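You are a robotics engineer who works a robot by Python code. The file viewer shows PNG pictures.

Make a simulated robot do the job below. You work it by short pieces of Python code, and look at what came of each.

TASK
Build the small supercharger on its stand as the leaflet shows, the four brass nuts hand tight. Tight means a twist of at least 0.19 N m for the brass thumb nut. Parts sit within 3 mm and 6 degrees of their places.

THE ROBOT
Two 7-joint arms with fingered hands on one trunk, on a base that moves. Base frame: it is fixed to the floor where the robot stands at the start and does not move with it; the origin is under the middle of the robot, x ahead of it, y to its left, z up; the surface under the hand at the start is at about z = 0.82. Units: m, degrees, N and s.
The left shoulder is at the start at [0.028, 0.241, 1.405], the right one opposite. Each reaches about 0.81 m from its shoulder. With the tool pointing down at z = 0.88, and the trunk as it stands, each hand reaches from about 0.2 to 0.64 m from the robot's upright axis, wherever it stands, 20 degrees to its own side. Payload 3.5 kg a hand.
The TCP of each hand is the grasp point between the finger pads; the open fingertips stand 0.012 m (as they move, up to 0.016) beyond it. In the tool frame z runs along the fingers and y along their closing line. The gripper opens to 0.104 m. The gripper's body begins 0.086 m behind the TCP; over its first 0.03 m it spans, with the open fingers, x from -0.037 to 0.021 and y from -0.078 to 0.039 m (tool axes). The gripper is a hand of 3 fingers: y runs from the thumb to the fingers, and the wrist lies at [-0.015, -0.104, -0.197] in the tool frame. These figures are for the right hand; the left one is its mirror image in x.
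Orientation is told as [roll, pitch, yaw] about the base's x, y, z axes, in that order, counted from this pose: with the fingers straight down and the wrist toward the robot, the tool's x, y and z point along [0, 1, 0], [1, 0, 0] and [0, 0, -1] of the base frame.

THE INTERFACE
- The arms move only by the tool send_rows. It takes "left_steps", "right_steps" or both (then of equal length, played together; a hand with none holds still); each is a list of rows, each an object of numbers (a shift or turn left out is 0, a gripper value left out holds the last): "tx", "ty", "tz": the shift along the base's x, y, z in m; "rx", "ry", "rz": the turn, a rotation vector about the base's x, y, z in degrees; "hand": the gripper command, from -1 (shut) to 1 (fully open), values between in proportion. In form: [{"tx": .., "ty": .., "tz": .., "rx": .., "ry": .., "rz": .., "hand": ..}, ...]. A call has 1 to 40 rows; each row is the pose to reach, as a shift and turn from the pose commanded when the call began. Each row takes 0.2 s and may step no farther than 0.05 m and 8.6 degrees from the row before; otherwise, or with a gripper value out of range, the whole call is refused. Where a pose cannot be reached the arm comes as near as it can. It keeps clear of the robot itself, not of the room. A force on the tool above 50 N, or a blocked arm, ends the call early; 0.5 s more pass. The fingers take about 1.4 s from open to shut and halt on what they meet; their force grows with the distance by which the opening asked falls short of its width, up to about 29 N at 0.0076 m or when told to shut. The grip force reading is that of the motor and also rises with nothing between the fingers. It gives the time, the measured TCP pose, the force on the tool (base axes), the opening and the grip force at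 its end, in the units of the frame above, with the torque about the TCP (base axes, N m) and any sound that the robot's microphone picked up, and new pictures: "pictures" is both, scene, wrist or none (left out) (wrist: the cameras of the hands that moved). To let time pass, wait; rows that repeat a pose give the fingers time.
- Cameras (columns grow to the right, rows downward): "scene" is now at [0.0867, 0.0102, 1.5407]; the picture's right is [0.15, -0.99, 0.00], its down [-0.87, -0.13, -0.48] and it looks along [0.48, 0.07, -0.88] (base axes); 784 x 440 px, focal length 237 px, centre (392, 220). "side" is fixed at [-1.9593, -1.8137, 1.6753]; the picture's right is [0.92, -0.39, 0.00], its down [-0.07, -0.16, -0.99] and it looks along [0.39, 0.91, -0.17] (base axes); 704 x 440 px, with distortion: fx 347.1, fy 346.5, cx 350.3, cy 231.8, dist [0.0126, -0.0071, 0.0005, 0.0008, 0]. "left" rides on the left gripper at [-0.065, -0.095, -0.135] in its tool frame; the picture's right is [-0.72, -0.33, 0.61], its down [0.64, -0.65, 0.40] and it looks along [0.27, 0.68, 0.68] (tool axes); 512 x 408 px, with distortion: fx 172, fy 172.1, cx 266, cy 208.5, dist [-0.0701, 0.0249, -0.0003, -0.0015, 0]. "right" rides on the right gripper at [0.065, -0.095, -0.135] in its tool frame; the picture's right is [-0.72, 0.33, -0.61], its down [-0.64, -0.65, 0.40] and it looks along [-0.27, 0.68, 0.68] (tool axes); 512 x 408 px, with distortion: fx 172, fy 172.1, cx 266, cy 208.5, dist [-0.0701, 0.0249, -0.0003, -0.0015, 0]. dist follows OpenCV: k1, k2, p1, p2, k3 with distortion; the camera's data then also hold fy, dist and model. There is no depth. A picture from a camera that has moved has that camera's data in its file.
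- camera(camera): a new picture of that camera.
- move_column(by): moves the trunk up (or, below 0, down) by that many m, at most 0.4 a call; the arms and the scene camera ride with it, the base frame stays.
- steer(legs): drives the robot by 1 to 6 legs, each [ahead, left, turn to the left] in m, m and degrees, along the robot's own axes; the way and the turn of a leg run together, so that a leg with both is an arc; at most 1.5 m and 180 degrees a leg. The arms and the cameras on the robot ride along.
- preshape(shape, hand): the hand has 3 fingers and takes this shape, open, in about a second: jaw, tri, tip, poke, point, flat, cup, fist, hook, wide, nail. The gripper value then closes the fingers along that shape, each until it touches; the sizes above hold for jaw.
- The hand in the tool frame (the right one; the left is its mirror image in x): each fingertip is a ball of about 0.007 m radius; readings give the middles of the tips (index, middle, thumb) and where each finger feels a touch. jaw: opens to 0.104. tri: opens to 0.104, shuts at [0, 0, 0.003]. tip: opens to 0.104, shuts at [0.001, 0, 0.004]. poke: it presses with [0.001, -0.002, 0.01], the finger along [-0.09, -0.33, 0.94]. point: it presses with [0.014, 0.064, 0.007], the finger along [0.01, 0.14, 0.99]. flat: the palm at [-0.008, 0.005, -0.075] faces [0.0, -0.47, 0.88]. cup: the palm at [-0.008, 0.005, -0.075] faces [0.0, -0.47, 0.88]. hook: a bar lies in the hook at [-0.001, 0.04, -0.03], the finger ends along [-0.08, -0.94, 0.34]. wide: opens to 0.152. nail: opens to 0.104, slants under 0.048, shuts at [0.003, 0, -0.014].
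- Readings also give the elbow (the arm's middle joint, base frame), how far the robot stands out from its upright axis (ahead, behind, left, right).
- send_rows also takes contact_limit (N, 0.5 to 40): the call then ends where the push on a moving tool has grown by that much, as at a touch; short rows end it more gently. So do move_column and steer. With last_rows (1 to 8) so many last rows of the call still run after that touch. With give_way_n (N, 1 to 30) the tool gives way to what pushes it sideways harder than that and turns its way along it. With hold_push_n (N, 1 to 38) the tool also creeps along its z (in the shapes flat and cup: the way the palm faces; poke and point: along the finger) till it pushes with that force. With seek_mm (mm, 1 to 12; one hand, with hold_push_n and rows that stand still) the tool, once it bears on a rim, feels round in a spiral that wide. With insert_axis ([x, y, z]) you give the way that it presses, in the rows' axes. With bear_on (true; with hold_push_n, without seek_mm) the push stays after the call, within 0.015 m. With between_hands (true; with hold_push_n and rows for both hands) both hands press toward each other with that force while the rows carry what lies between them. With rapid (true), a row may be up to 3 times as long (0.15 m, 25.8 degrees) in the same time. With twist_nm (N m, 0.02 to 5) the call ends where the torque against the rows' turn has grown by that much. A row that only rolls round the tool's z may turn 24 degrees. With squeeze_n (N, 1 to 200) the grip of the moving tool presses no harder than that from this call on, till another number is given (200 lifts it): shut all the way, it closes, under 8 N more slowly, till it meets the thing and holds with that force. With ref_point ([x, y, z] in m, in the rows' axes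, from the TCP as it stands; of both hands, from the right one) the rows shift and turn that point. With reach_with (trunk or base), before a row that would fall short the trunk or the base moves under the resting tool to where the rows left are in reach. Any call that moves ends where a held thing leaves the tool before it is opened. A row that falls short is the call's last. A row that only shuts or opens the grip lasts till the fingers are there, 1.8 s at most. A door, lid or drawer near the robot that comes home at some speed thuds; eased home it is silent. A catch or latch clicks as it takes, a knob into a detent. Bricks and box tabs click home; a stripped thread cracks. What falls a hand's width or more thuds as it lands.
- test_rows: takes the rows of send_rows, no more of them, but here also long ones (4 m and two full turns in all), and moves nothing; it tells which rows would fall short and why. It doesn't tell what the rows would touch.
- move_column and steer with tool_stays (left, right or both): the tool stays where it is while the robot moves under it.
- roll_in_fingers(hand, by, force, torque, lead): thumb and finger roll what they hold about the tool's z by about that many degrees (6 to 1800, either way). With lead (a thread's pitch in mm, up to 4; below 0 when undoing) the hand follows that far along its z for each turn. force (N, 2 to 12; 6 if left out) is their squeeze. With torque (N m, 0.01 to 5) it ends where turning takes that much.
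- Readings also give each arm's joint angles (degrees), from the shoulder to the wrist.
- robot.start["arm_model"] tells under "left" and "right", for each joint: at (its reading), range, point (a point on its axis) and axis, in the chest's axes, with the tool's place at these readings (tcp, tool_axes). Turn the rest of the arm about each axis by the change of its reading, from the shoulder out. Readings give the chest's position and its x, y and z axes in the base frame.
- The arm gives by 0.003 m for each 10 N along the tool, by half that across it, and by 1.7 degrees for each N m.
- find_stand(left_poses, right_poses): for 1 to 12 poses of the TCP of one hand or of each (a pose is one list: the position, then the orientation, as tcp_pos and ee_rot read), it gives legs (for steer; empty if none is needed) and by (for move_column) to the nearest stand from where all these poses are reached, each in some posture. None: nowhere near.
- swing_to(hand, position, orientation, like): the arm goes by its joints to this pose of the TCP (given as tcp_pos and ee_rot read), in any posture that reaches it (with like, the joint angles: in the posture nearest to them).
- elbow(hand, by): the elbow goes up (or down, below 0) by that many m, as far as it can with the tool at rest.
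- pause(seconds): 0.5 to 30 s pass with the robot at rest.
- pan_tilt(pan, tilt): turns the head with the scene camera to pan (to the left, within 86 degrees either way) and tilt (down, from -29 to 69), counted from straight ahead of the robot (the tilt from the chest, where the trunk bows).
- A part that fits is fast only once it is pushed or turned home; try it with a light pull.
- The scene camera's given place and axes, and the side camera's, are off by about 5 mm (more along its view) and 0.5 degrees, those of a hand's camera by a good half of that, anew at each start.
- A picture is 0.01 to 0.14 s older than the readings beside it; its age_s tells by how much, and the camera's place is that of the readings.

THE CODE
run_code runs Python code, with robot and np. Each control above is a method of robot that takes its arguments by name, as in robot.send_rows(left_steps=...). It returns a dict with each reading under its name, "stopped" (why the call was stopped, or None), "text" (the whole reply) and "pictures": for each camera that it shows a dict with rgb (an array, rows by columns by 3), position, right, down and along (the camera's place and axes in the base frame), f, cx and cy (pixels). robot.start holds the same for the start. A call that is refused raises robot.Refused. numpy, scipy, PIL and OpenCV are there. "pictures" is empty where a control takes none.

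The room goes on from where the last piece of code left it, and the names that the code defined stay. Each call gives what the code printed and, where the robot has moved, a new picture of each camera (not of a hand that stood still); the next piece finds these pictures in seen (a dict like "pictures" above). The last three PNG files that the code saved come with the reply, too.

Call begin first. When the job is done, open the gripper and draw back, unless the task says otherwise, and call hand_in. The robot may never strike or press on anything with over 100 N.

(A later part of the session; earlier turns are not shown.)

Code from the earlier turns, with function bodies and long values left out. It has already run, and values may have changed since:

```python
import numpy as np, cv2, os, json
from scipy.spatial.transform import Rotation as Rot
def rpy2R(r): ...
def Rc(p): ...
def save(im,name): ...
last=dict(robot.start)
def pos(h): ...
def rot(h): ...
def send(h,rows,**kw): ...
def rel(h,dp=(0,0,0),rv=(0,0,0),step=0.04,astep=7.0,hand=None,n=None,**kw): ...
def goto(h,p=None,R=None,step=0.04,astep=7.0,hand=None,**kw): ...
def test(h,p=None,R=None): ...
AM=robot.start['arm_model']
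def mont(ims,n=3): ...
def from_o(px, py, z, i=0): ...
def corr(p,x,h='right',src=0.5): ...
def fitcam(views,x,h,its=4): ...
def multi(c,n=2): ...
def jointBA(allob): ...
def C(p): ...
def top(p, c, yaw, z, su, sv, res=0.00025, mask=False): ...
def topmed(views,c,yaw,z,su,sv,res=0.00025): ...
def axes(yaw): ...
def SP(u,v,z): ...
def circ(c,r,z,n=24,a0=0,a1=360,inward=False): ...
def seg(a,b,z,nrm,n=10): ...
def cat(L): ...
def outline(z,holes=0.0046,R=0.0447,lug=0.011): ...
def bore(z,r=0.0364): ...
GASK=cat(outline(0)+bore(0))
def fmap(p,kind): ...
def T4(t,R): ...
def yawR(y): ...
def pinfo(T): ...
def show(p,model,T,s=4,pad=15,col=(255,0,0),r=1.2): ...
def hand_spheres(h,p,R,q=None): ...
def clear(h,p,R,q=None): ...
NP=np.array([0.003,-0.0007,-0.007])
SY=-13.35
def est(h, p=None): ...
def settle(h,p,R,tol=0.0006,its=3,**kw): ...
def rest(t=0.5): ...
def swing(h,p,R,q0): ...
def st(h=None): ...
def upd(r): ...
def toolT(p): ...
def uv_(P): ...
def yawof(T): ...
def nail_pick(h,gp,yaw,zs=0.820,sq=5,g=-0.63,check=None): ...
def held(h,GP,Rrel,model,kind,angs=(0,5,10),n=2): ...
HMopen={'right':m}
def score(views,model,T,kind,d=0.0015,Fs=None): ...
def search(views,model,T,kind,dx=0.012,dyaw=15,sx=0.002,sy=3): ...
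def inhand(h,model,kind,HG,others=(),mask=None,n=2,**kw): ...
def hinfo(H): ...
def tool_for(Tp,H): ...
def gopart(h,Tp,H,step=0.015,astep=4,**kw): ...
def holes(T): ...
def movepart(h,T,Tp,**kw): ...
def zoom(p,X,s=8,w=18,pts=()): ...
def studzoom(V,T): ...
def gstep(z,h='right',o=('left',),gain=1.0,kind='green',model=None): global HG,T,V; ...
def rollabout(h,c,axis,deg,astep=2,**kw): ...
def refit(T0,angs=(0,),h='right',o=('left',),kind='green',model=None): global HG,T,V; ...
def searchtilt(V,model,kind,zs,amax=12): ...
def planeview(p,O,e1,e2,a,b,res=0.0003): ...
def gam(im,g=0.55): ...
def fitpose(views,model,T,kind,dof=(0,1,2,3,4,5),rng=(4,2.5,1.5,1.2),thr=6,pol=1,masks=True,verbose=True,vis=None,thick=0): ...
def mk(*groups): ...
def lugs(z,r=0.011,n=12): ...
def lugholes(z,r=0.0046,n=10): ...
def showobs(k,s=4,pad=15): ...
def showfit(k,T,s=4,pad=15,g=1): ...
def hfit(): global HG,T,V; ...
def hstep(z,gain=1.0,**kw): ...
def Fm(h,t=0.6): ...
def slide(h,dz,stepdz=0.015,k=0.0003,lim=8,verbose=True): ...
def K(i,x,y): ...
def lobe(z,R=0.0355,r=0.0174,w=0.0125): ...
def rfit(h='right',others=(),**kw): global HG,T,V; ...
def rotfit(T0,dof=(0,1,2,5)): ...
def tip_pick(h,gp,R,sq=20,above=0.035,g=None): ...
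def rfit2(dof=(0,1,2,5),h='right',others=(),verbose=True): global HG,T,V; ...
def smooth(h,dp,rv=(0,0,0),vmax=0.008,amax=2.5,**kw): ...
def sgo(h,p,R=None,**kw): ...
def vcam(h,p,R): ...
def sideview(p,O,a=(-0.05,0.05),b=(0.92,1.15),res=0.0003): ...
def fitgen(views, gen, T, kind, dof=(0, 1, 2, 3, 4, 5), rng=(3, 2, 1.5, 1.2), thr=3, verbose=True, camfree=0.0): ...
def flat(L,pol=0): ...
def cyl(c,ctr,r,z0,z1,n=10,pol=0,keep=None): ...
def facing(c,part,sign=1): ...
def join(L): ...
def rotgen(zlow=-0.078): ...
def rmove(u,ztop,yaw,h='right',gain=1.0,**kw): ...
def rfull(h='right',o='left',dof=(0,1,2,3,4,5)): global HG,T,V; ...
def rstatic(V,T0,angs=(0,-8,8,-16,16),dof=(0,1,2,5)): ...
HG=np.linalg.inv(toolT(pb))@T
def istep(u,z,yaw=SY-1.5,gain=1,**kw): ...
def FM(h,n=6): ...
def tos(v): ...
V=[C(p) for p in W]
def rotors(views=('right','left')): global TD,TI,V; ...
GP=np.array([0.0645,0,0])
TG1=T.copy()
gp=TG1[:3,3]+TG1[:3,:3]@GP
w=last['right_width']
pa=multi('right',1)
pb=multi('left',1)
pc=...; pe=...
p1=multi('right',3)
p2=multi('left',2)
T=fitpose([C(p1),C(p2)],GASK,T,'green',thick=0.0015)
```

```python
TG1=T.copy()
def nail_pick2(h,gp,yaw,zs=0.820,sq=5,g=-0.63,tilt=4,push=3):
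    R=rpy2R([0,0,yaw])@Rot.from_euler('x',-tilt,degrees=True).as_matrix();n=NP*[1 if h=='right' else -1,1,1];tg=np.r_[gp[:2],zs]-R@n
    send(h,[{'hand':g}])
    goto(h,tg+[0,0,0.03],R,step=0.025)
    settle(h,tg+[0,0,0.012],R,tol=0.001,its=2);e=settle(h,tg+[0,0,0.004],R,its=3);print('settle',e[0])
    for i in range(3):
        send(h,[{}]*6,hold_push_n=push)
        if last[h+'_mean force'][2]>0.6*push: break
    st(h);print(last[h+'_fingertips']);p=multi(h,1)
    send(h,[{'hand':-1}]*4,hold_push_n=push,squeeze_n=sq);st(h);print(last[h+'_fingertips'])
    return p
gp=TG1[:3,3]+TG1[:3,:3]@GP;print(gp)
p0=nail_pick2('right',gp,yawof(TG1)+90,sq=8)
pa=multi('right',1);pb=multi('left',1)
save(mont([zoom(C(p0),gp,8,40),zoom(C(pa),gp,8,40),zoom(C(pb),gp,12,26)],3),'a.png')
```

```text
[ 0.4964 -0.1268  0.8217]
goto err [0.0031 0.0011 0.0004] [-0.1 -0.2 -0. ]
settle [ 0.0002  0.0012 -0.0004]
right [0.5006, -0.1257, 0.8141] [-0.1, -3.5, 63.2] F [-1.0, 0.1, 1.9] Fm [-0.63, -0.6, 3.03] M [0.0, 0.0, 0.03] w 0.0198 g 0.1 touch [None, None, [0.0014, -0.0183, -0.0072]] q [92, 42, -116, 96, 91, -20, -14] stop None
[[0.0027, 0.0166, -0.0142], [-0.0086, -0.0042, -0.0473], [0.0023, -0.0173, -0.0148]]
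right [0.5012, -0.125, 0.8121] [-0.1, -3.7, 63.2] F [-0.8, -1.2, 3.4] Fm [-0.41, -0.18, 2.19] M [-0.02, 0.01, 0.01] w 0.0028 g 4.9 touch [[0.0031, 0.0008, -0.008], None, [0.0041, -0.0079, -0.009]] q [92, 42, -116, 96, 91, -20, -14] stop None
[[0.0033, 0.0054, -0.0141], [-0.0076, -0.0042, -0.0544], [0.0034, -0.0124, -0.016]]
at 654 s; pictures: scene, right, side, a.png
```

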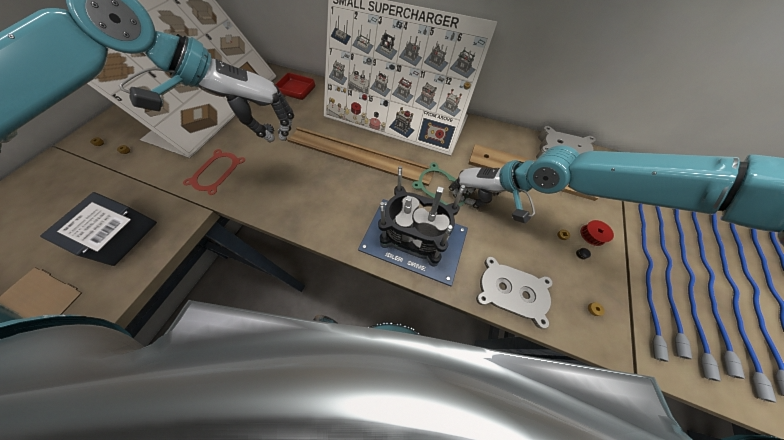

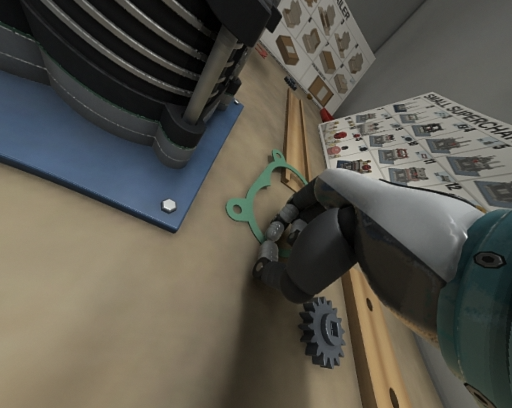

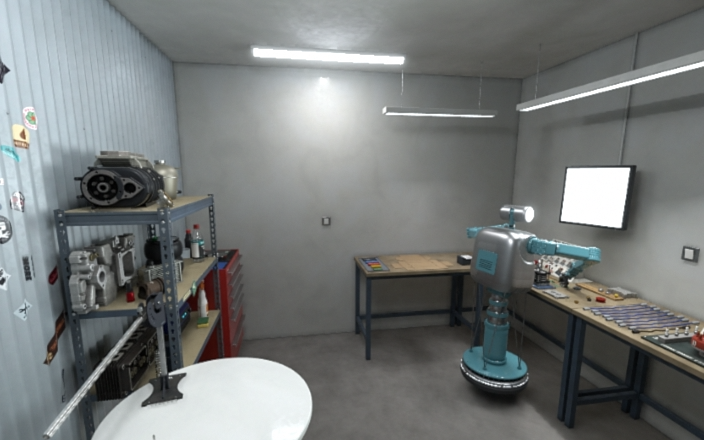

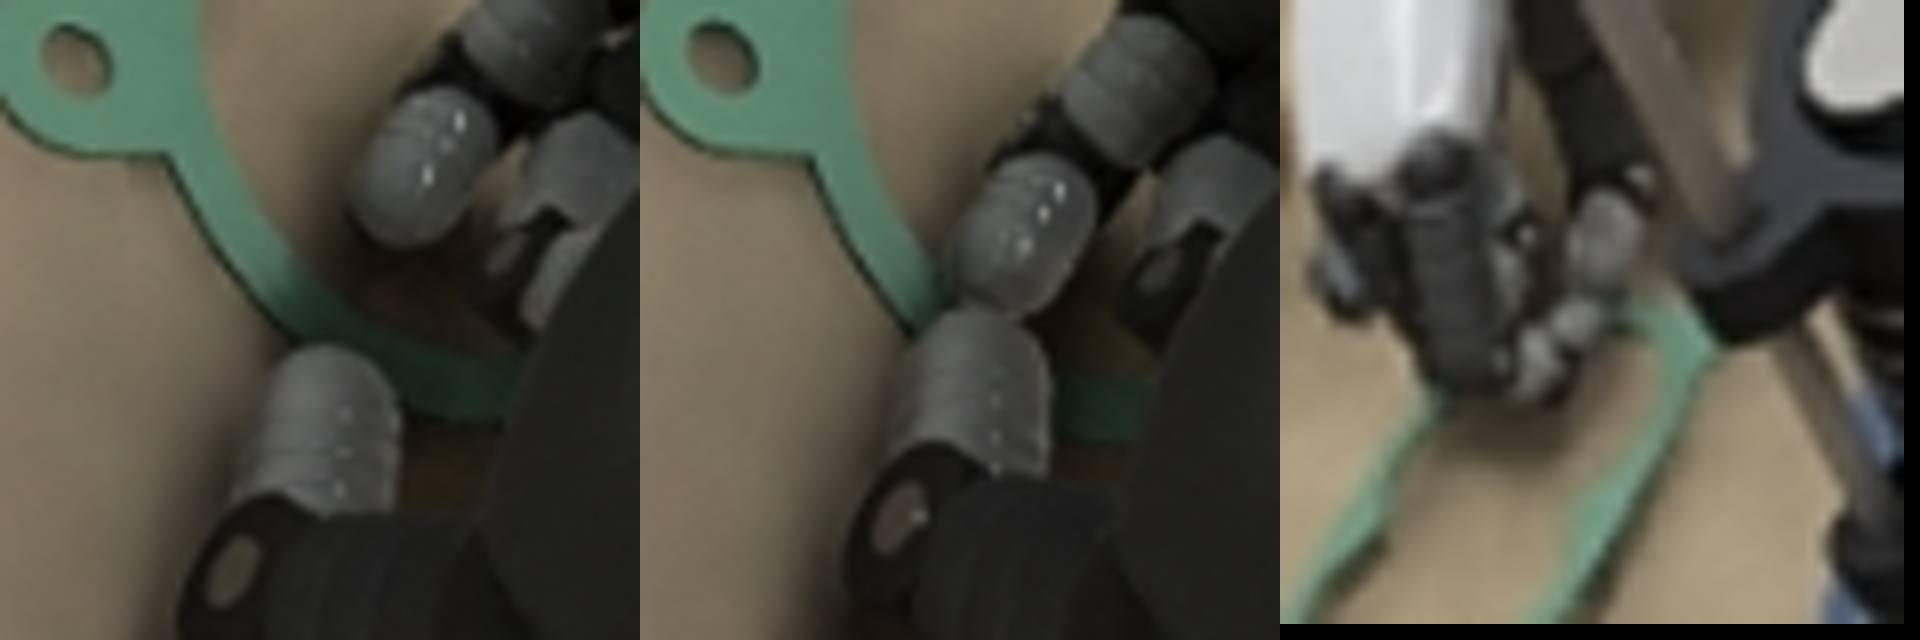

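```python
rel('right',[0,0,0.02],step=0.006);st('right')
if not last['stopped'] and last.get('right_touch') and last['right_width']>0.0008:
    R1=rpy2R([0,-6,SY+90]);tg=SP(-0.17+0.0645,0.185,0.832)-R1@NP
    sgo('right',tg+[0,0,0.007],R1,vmax=0.012)
    st('right');print(tg)
pc=multi('right',1);pe=multi('left',1)
X=pos('right')
save(mont([zoom(C(pc),X+[0,0.05,0],5,80),zoom(C(pe),X+[0,0.05,0],5,80)],2),'a.png')
```

```text
right [0.4989, -0.1249, 0.8321] [-0.1, -3.7, 63.2] F [1.1, -0.2, -0.6] Fm None M [-0.01, -0.01, 0.03] w 0.0013 g 5.1 touch [[0.003, 0.0009, -0.0076], None, [0.0014, -0.0071, -0.0085]] q [94, 43, -116, 98, 91, -22, -13] stop None
right [0.5813, 0.0467, 0.8312] [-0.1, -5.9, 76.1] F [0.1, -0.5, -0.5] Fm None M [0.0, 0.01, -0.01] w 0.0008 g 4.4 touch [[0.0036, 0.0005, -0.0078], None, [0.0016, -0.008, -0.0092]] q [81, 7, -95, 50, 113, -40, -50] stop None
[0.5813 0.0483 0.8251]
at 659 s; pictures: scene, right, side, a.png
```

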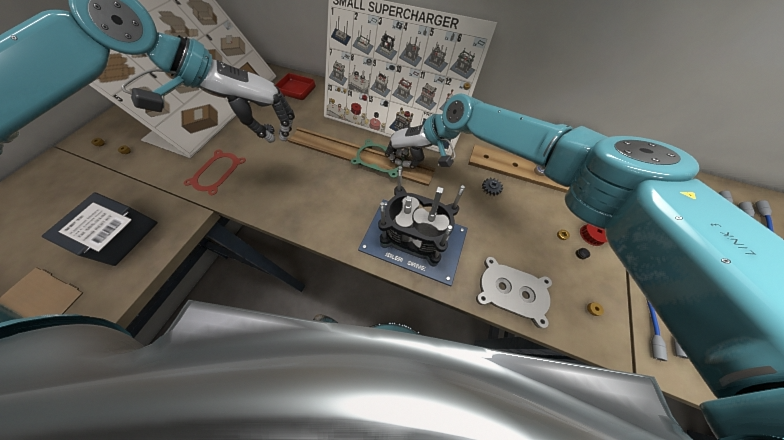

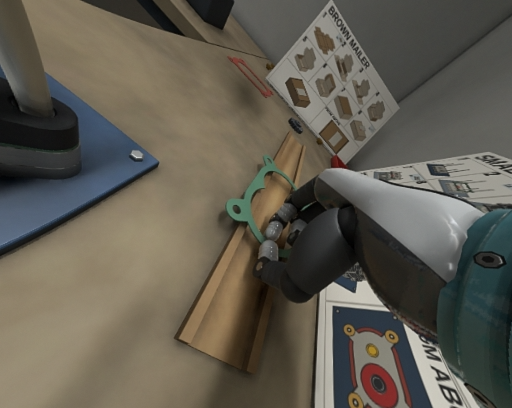

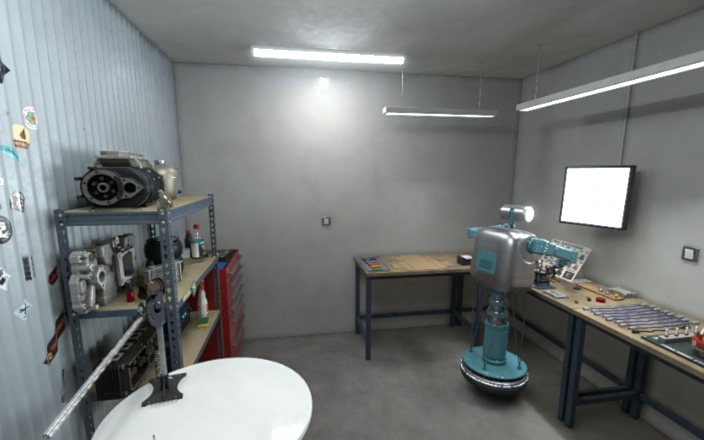

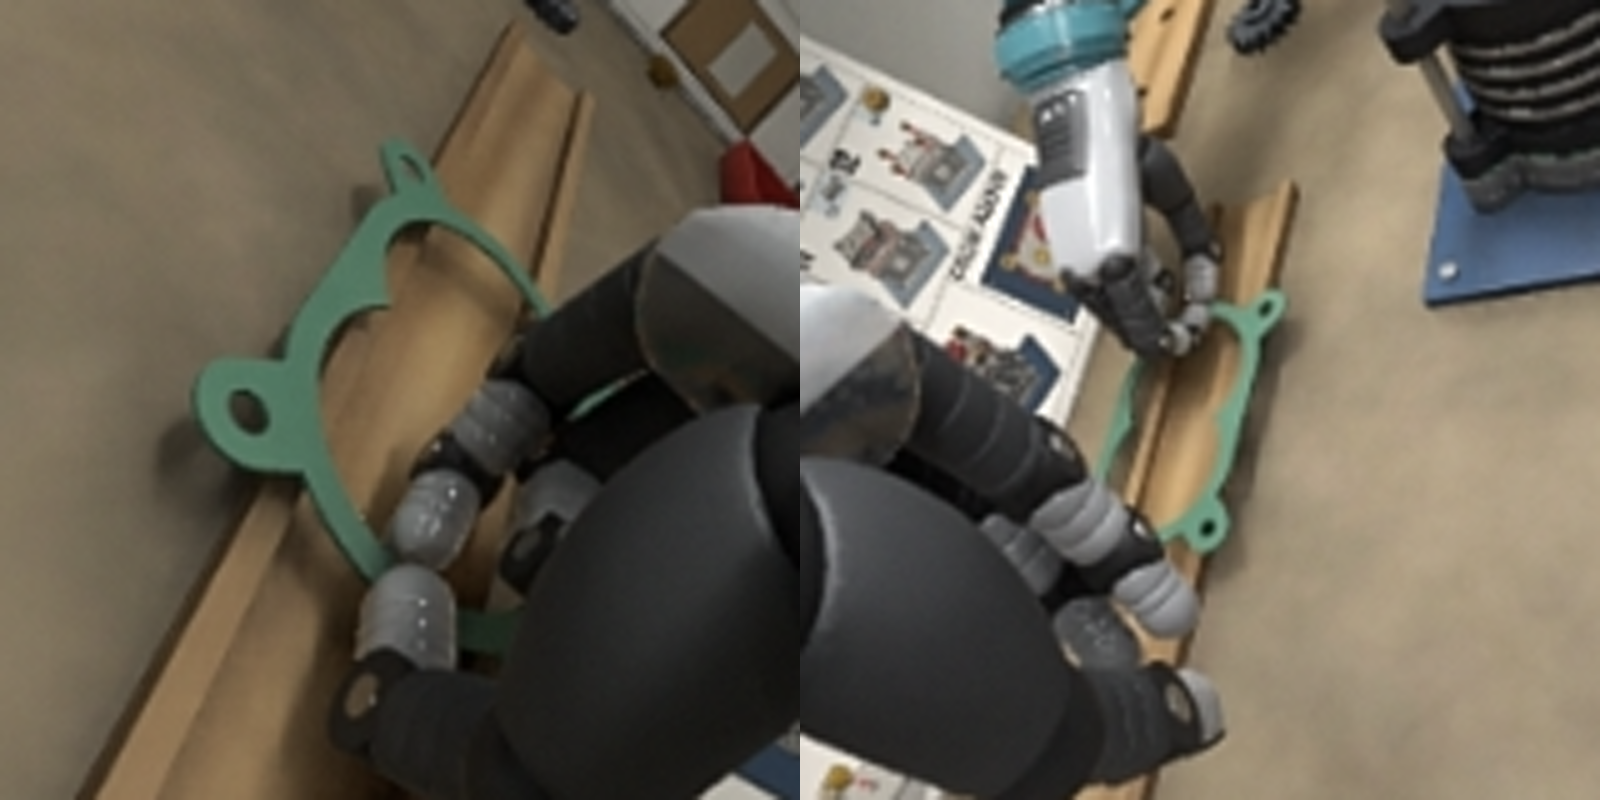

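```python
rel('right',[0,0,-0.0065],step=0.003);send('right',[{'hand':-0.6}]);st('right')
rel('right',[0,0,0.04],step=0.015)
goto('right',SP(0.02,0.19,0.93),[0,0,65],step=0.03)
p1=multi('right',3);p2=multi('left',2)
T=fitpose([C(p1),C(p2)],GASK,T4(SP(-0.17,0.185,0.8305),yawR(SY)),'green',thick=0.0015)
T=fitpose([C(p1),C(p2)],GASK,T,'green',thick=0.0015);TG1=T.copy()
save(mont([showfit(0,T),showfit(1,T)],2),'a.png');st()
print(clear('left',T[:3,3],[0,0,yawof(T)]))
print(test('left',T[:3,3],[0,0,yawof(T)])[:600])
```

```text
right [0.5807, 0.0477, 0.8243] [-0.1, -5.9, 76.5] F [-0.2, 0.0, -0.6] Fm [0.06, 0.14, -0.04] M [0.0, -0.01, -0.02] w 0.0207 g 0.1 touch None q [80, 6, -94, 48, 114, -41, -51] stop None
pos [0.5941 0.1077 0.8299] yaw -14.46 tilt(x,y) 0.48 -0.37 uv [-167.7  186.7] n [183, 111] mad 0.31 sd [0.15 0.16 0.16 0.13 0.21 0.19]
pos [0.5941 0.1077 0.8299] yaw -14.45 tilt(x,y) 0.46 -0.39 uv [-167.7  186.7] n [183, 111] mad 0.29 sd [0.14 0.15 0.15 0.13 0.2  0.18]
left [0.4745, 0.289, 0.9976] [-0.3, -0.1, -60.5] F [0.2, -0.1, -0.6] Fm None M [-0.02, 0.02, -0.01] w 0.007 g 0.0 touch None q [76, 70, -61, 106, 102, -66, -29] stop None
right [0.5531, -0.077, 0.9306] [0.1, -0.2, 65.1] F [0.7, -0.9, 0.0] Fm None M [-0.04, 0.0, -0.01] w 0.0203 g 0.0 touch None q [102, 32, -106, 87, 105, -39, -18] stop None
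{'studs': (0.038, 9), 'leaf': (0.059, 2), 'drive': (0.129, 9)}
every row is in reach
left fingertips at the last pose, as now bent (base frame): [[0.604, 0.1, 0.826], [0.608, 0.116, 0.826], [0.583, 0.111, 0.827]]
at 664 s; pictures: scene, right, side, a.png
```

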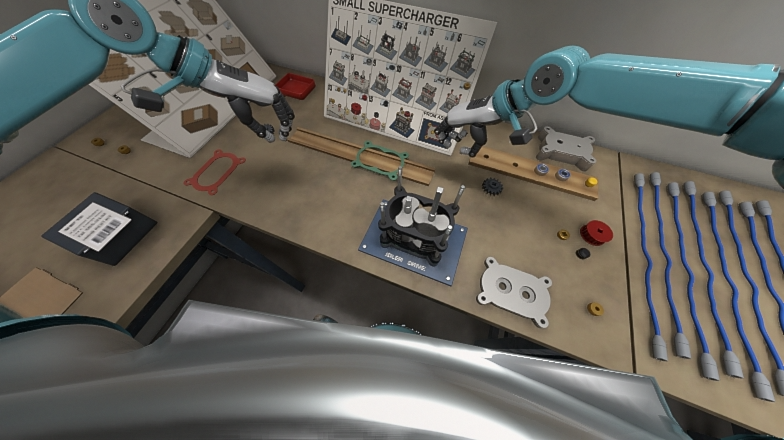

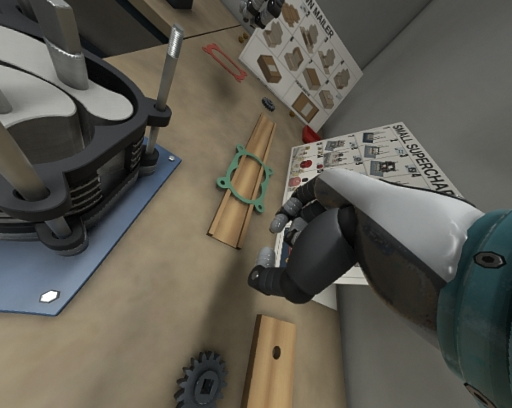

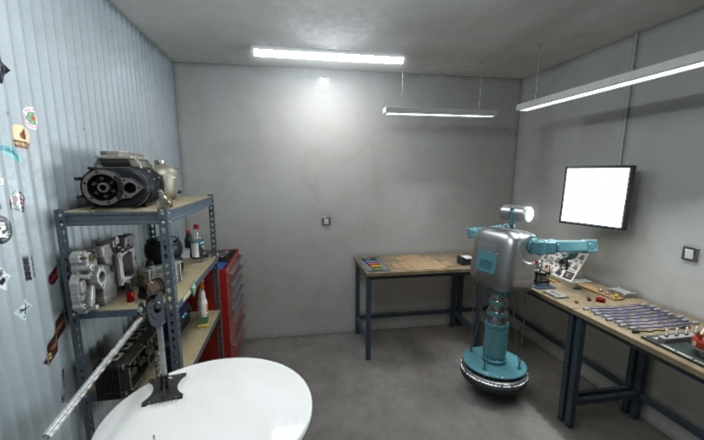

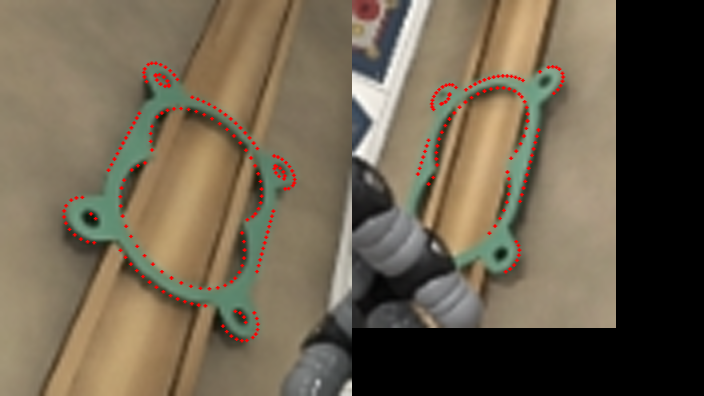

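```python
h='left'
Rg=rpy2R([0,0,yawof(TG1)]);pg=TG1[:3,3]+TG1[:3,:3]@[-0.008,0,0];pg[2]=0.8335
send(h,[{'hand':1}]);print(last['left_fingertips'])
goto(h,pg+[-0.02,0.03,0.12],Rg,step=0.03);st(h);print(last['left_elbow'])
goto(h,pg+[0,0,0.035],Rg,step=0.02);settle(h,pg+[0,0,0.03],Rg,tol=0.001,its=2)
p1=multi('left',2);p1['mask']=HMopen['left'];p2=multi('right',2)
T=fitpose([C(p1),C(p2)],GASK,TG1,'green',thick=0.0015)
save(mont([showfit(0,T),showfit(1,T)],2),'a.png');st(h);print(last['left_elbow'],clear(h,pos(h),rot(h),np.array(last['left_joint angles'])))
```

```text
[[-0.0059, 0.0589, 0.0025], [0.0115, 0.0596, 0.004], [0.0003, -0.0588, 0.0017]]
left [0.575, 0.1468, 0.9537] [0.0, 0.0, -14.1] F [-0.5, 0.3, 0.9] Fm None M [0.0, -0.02, 0.01] w 0.0988 g 0.0 touch None q [78, 39, -70, 101, 50, -73, 46] stop None
[0.3101, 0.4097, 1.1107]
pos [0.5931 0.1074 0.8306] yaw -14.32 tilt(x,y) 0.66 -0.46 uv [-167.2  185.8] n [114, 162] mad 0.41 sd [0.17 0.13 0.22 0.19 0.25 0.16]
left [0.5971, 0.1155, 0.8632] [0.0, 0.1, -14.2] F [0.0, 0.4, -0.4] Fm None M [-0.04, -0.04, -0.01] w 0.0988 g 0.0 touch None q [71, 30, -75, 89, 41, -63, 47] stop None
[0.3168, 0.3702, 1.0729] {'studs': (0.045, 9), 'leaf': (0.074, 2), 'drive': (0.137, 9)}
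at 674 s; pictures: scene, left, side, a.png
```

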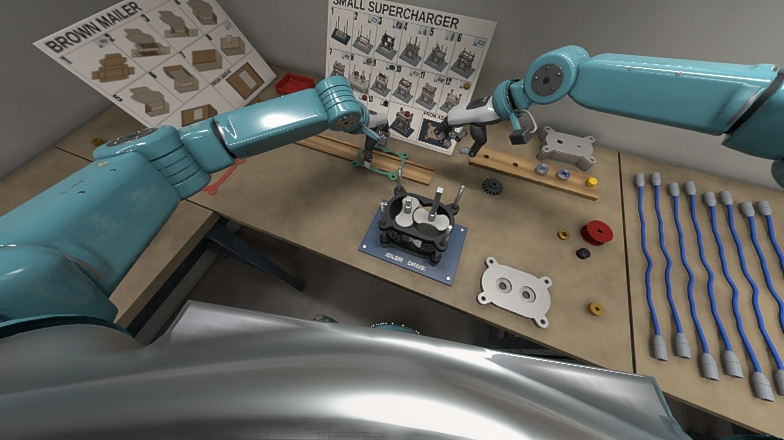

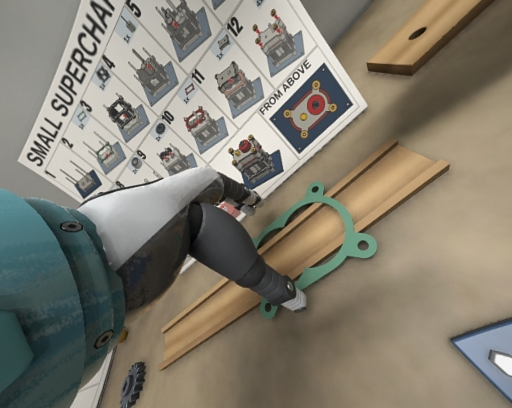

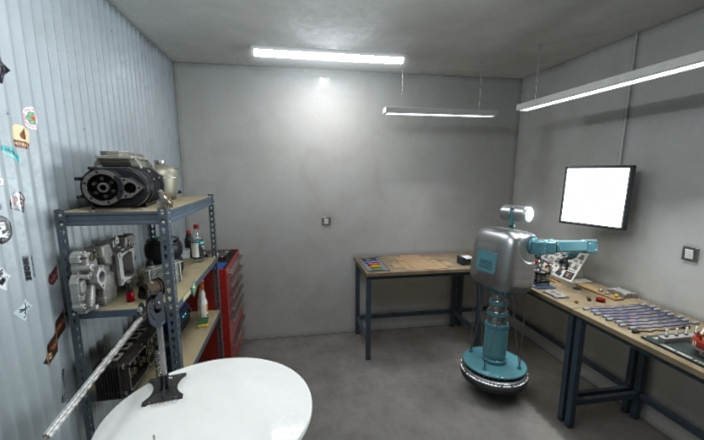

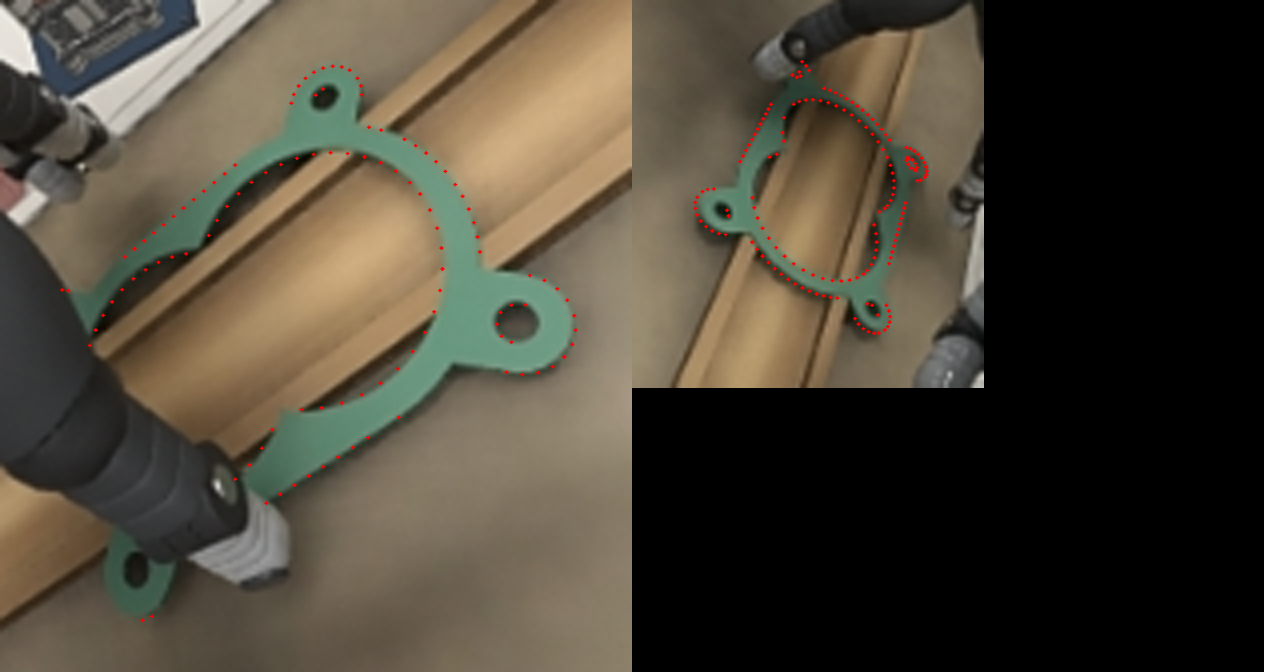

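```python
TG1=T.copy();TG1[:3,3]=[0.5936,0.1075,0.8303]
pg=TG1[:3,3]+TG1[:3,:3]@[-0.007,0,0];pg[2]=0.833
settle(h,pg+[0,0,0.014],Rg,tol=0.0008,its=2,step=0.008)
rel(h,[0,0,-0.012],step=0.004,contact_limit=4);st(h)
e=settle(h,pg,Rg,its=3,contact_limit=4);print(e);st(h)
send(h,[{'hand':-1}]*3,squeeze_n=4);st(h);print(last['left_fingertips'])
rel(h,[0,0,0.015],step=0.004);st(h)
refit(T4(TG1[:3,3]+[0,0,0.015],TG1[:3,:3]),angs=(0,6,-6),h='left',o=('right',))
save(mont([showfit(0,T),showfit(1,T)],2),'a.png')
```

```text
left [0.595, 0.1136, 0.8362] [-0.1, 0.2, -14.2] F [0.0, 0.6, -0.1] Fm None M [0.02, -0.02, 0.02] w 0.0988 g 0.0 touch None q [70, 30, -77, 86, 39, -60, 48] stop None
(array([-0.0009,  0.0005,  0.0016]), array([ 0.4484, -0.0325,  0.385 ]))
left [0.595, 0.116, 0.8332] [0.2, -0.4, -14.2] F [0.0, 0.7, -0.1] Fm None M [-0.03, 0.0, 0.01] w 0.0988 g 0.1 touch None q [69, 30, -77, 87, 38, -60, 49] stop None
left [0.5944, 0.116, 0.8339] [0.2, -0.4, -14.3] F [-0.4, 0.1, 0.1] Fm [-0.16, 0.01, 0.04] M [0.0, -0.02, -0.01] w 0.0847 g 3.5 touch [[-0.0058, 0.0461, 0.0018], [0.0114, 0.0465, 0.0039], [-0.0002, -0.0431, 0.0015]] q [69, 30, -77, 87, 38, -60, 49] stop None
[[-0.0061, 0.0513, 0.0047], [0.011, 0.0523, 0.0038], [-0.0003, -0.0493, 0.0033]]
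left [0.596, 0.115, 0.8511] [0.2, -0.4, -14.3] F [-0.7, -0.4, -0.3] Fm None M [-0.02, 0.01, 0.0] w 0.0846 g 3.7 touch [[-0.0064, 0.0462, 0.0029], [0.0108, 0.0467, 0.0026], [0.0001, -0.0438, 0.0021]] q [70, 30, -76, 88, 39, -61, 48] stop None
pos [0.5944 0.1068 0.8471] yaw -14.52 tilt(x,y) -0.29 0.32 [-166.8  187.2] inhand t [-7.5  0.3  2.3] rot [ 0.04 -0.43  0.16] F [-0.7, -0.4, -0.3]
at 680 s; pictures: scene, left, side, a.png
```

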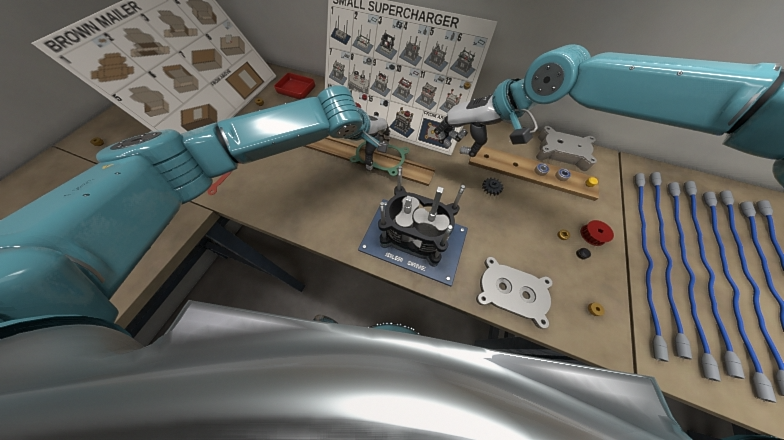

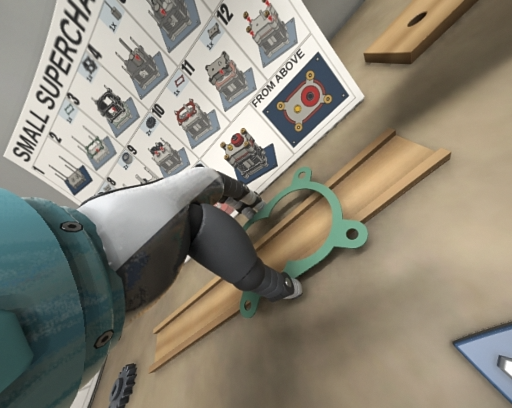

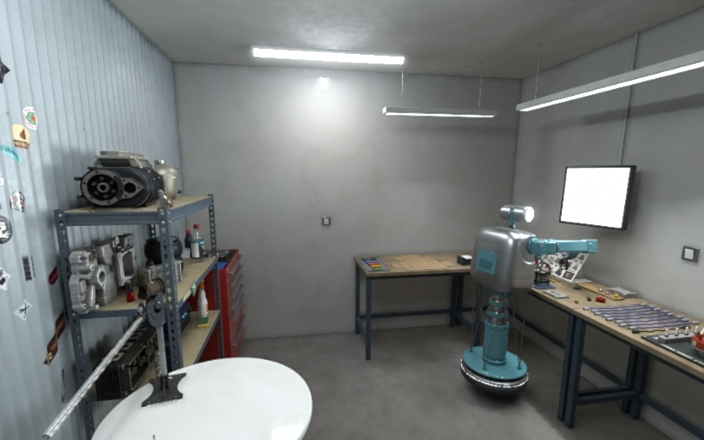

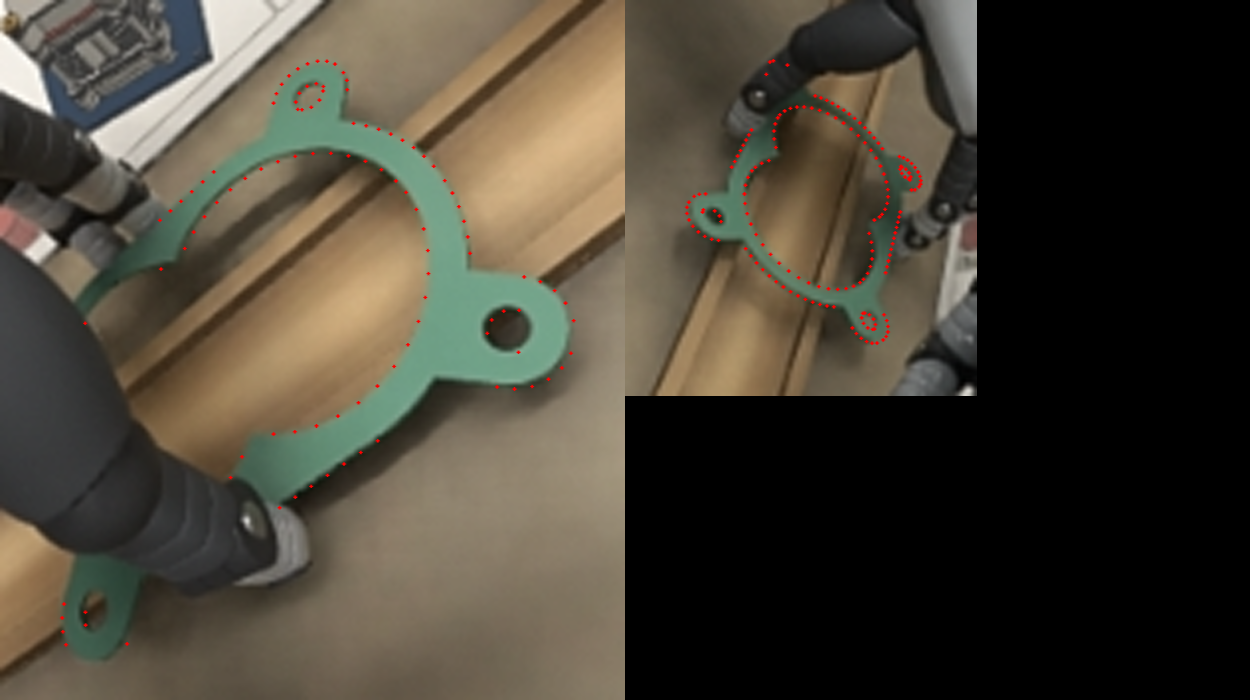

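```python
send('right',[{'hand':-0.9}])
goto('right',SP(0.135,0.12,1.0),[0,0,65],step=0.03);goto('right',SP(0.135,0.085,1.0),[0,0,65],step=0.03);st('right')
sgo(h,pos(h)+[-0.02,0,0.11],vmax=0.012)
r=upd(robot.move_column(by=0.09,tool_stays='right'));st()
Tp=T4(SP(-0.1,0.08,1.055),yawR(SY));p_,R_=tool_for(Tp,HG);print(clear(h,p_,R_))
Tp2=T4(SP(0,0,1.045),yawR(SY));p2_,R2_=tool_for(Tp2,HG);print(clear(h,p2_,R2_),test(h,p2_,R2_)[:200])
if last['left_width']>0.08:
    sgo(h,p_,R_,vmax=0.012);sgo(h,p2_,R2_,vmax=0.012);st(h)
    refit(Tp2,angs=(0,6,-6),h='left',o=('right',))
    save(mont([showfit(0,T),showfit(1,T)],2),'a.png')
```

```text
right [0.4262, -0.1618, 1.0024] [0.1, -0.3, 64.6] F [0.1, -0.1, -0.9] Fm None M [0.02, -0.01, -0.01] w 0.0063 g 0.0 touch None q [117, 61, -110, 124, 99, -45, -5] stop None
left [0.5746, 0.1156, 1.049] [0.2, -0.4, -14.3] F [-0.4, 0.2, 0.4] Fm None M [0.04, -0.02, -0.02] w 0.0846 g 4.0 touch [[-0.006, 0.0462, 0.0023], [0.0116, 0.0466, 0.0028], [0.0, -0.0431, 0.002]] q [63, 25, -50, 94, 38, -84, 35] stop None
right [0.4274, -0.1611, 1.0011] [0.2, -0.3, 64.6] F [-1.0, -0.2, 0.0] Fm None M [-0.04, -0.04, -0.01] w 0.0063 g 0.0 touch None q [103, 55, -117, 116, 91, -33, -8] stop None
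{'studs': (0.078, 1), 'leaf': (0.257, 2), 'drive': (0.138, 1)}
{'studs': (0.072, 0), 'leaf': (0.322, 2), 'drive': (0.041, 0)} every row is in reach
left fingertips at the last pose, as now bent (base frame): [[0.424, -0.023, 1.043], [0.429, -0.007, 1.043], [0.328, 0.006, 1.045]]
left [0.3746, -0.0037, 1.0463] [0.6, 0.0, -13.3] F [-0.1, 0.4, -0.8] Fm None M [-0.03, 0.01, 0.01] w 0.0846 g 3.7 touch [[-0.0061, 0.0461, 0.0022], [0.0109, 0.0458, 0.0033], [0.0005, -0.0436, 0.001]] q [62, 14, -70, 127, 29, -111, 72] stop None
pos [ 0.3751 -0.012   1.044 ] yaw -14.12 tilt(x,y) -0.53 -1.24 [-0.7  1.3] inhand t [-7.5  1.7  2. ] rot [-0.21  0.82  0.8 ] F [-0.1, 0.4, -0.8]
at 695 s; pictures: scene, right, left, side, a.png
```

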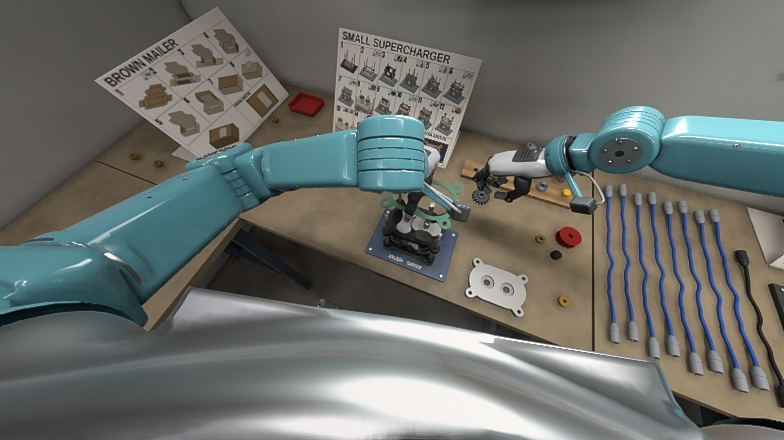

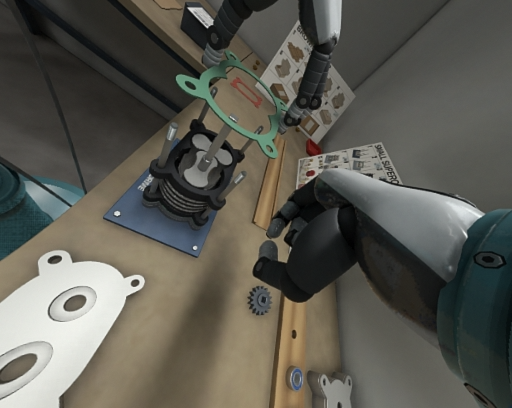

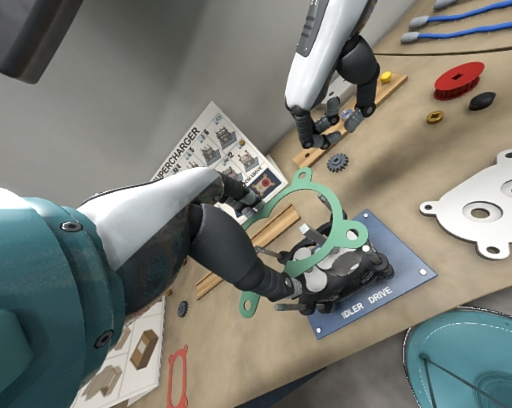

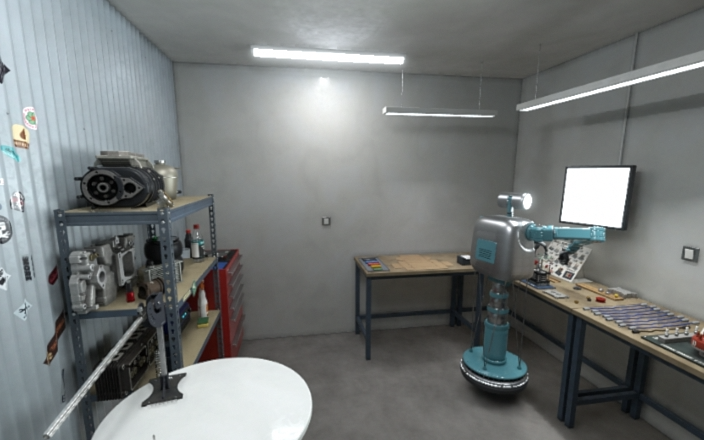

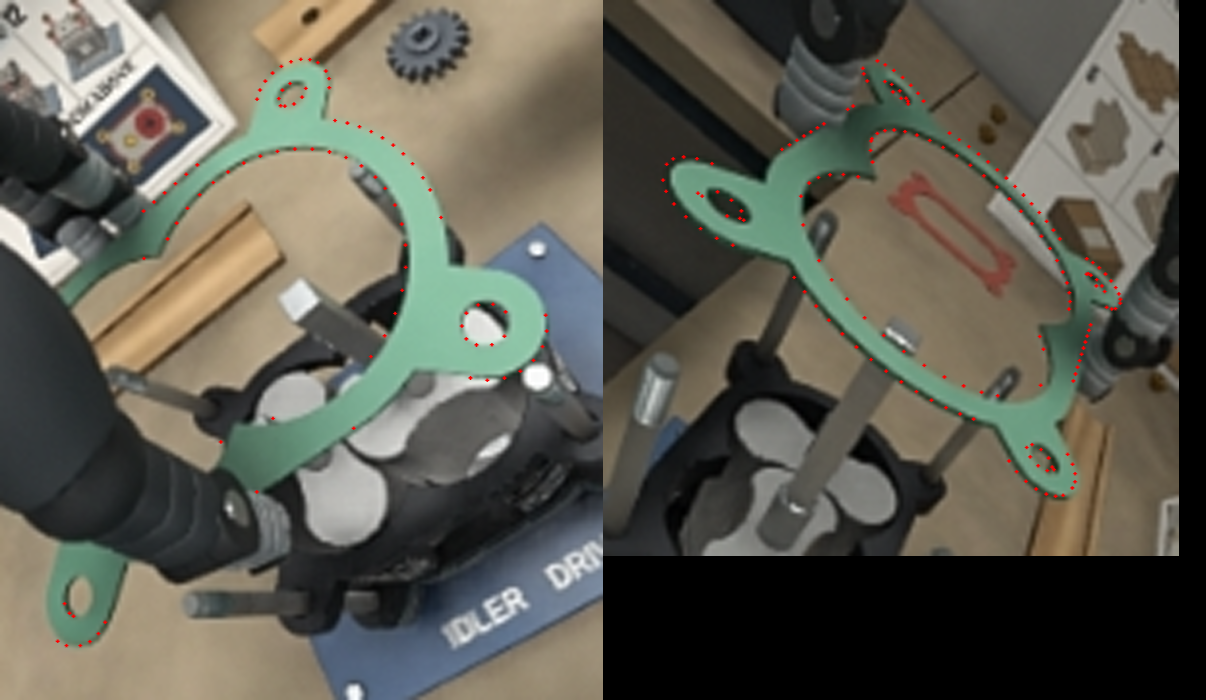

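```python
print(AM['left']['range'])
kw=dict(h='left',o=('right',))
gstep(1.012,**kw);gstep(1.005,gain=0.7,**kw);gstep(1.003,gain=0.6,**kw)
save(studzoom(V,T),'a.png');st(h)
```

```text
[[-66.0, 170.0], [-23.0, 147.0], [-147.0, 147.0], [2.0, 144.0], [-164.0, 164.0], [-115.0, 115.0], [-172.0, 172.0]]
pos [ 0.3746 -0.0106  1.0114] yaw -13.49 tilt(x,y) -0.24 -0.46 uv [-1.9  0.5] n [95, 166] mad 0.56 sd [0.17 0.17 0.16 0.16 0.24 0.18]
inhand t [-7.   1.3  1.7] rot [-0.07  1.1   0.7 ] [[-2.0, 0.6, 13.8], [-1.8, 0.6, 14.0], [-1.8, 0.3, 13.0], [-2.0, 0.3, 12.8]] [-0.1, 0.3, 0.6]
pos [ 0.3749 -0.0132  1.0052] yaw -13.19 tilt(x,y) -0.11 0.27 uv [0.6 1.3] n [106, 178] mad 0.48 sd [0.13 0.15 0.14 0.13 0.2  0.13]
inhand t [-7.4  1.8  2.6] rot [-0.33  0.99  0.82] [[0.7, 1.2, 6.8], [0.5, 1.2, 7.1], [0.5, 1.5, 7.5], [0.7, 1.5, 7.3]] [0.4, -0.1, -1.2]
pos [ 0.3746 -0.0127  1.0031] yaw -13.19 tilt(x,y) 0.42 0.43 uv [0.2 1. ] n [104, 181] mad 0.51 sd [0.14 0.2  0.18 0.15 0.23 0.15]
inhand t [-7.4  1.8  2.9] rot [-0.25  0.94  0.75] [[0.3, 0.8, 4.8], [0.1, 0.8, 4.4], [0.1, 1.2, 5.4], [0.3, 1.2, 5.8]] [0.0, -0.5, 0.0]
left [0.3749, -0.0041, 1.0062] [-1.5, 0.5, -12.4] F [0.0, -0.5, 0.0] Fm None M [-0.02, 0.02, -0.03] w 0.0846 g 4.1 touch [[-0.0053, 0.0462, 0.0028], [0.0108, 0.0465, 0.0032], [0.0002, -0.0432, 0.0023]] q [60, 17, -76, 125, 27, -103, 76] stop None
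at 698 s; pictures: scene, left, side, a.png
```

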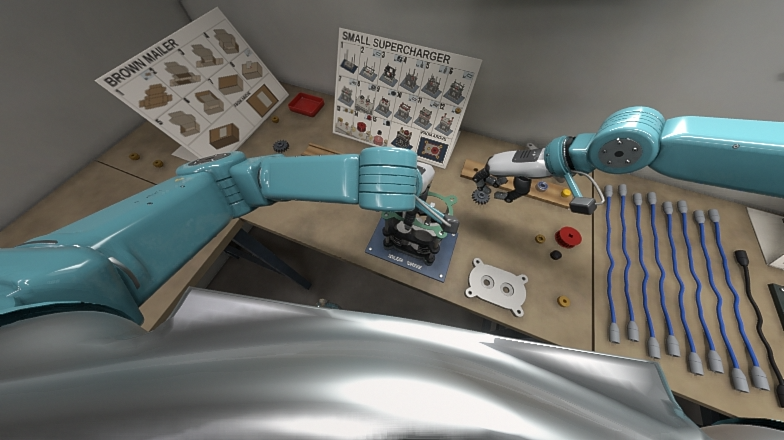

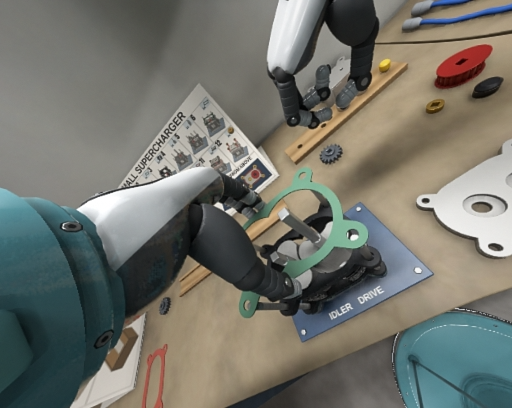

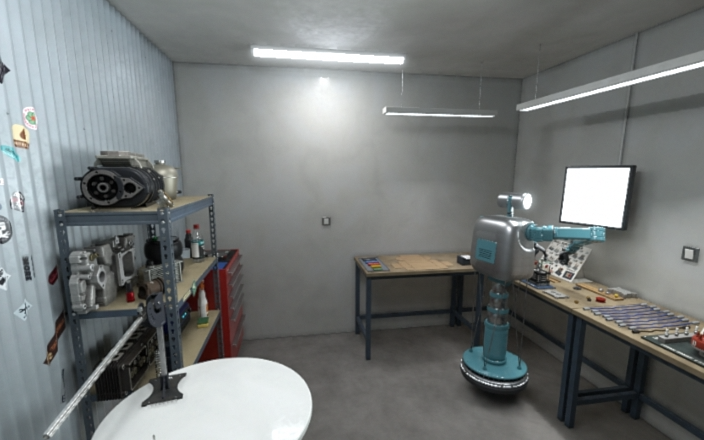

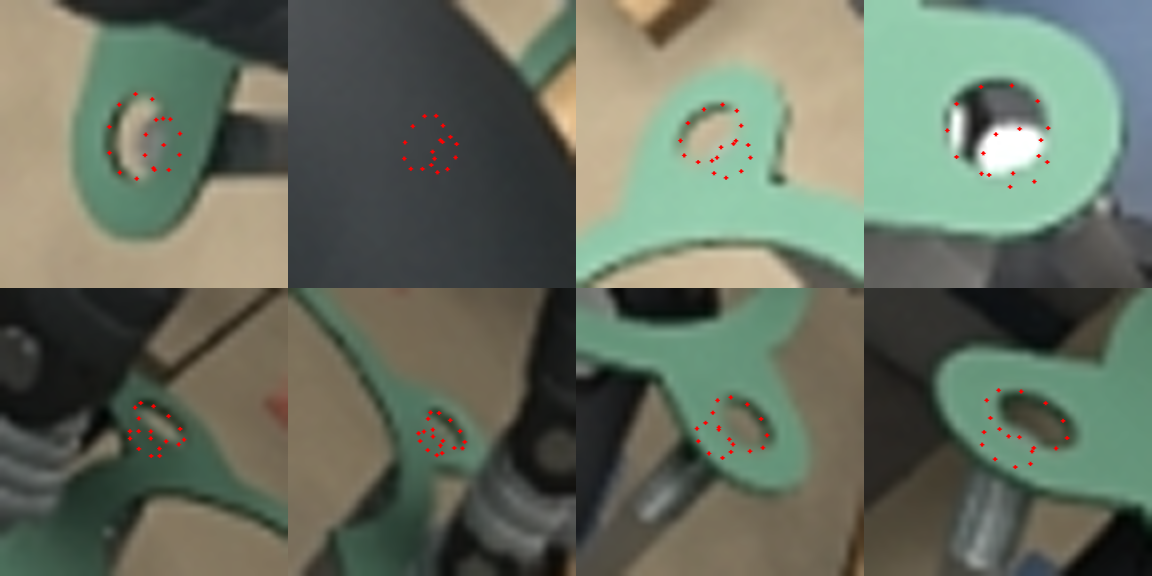

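```python
gstep(1.0005,gain=0.6,**kw);a1=studzoom(V,T)
gstep(0.996,gain=0.6,**kw);a2=studzoom(V,T)
save(np.vstack([a1,a2]),'a.png');st(h)
```

```text
pos [ 0.3729 -0.0126  1.0007] yaw -13.20 tilt(x,y) -0.25 -0.40 uv [ 0.5 -0.7] n [108, 180] mad 0.47 sd [0.11 0.15 0.14 0.12 0.19 0.15]
inhand t [-8.   1.7  3.1] rot [-0.47  1.15  0.79] [[0.6, -0.9, 3.0], [0.4, -0.9, 3.2], [0.4, -0.6, 2.3], [0.6, -0.6, 2.1]] [-0.2, -0.2, 0.8]
pos [ 0.3729 -0.012   0.9965] yaw -13.75 tilt(x,y) -0.51 -0.42 uv [-0.2 -0.9] n [103, 164] mad 0.49 sd [0.13 0.16 0.16 0.15 0.22 0.14]
inhand t [-7.9  1.4  2.5] rot [-0.69  1.16  0.85] [[-0.4, -0.5, -1.3], [0.2, -0.5, -0.7], [0.1, -1.3, -1.7], [-0.5, -1.3, -2.3]] [-0.5, -0.2, -0.5]
left [0.3731, -0.0038, 0.9992] [-0.6, 0.3, -12.9] F [-0.5, -0.2, -0.5] Fm None M [0.0, 0.02, 0.04] w 0.0846 g 4.1 touch [[-0.0058, 0.0463, 0.0017], [0.0112, 0.0458, 0.0035], [0.0002, -0.0434, 0.0017]] q [60, 18, -77, 125, 25, -103, 76] stop None
at 700 s; pictures: scene, left, side, a.png
```

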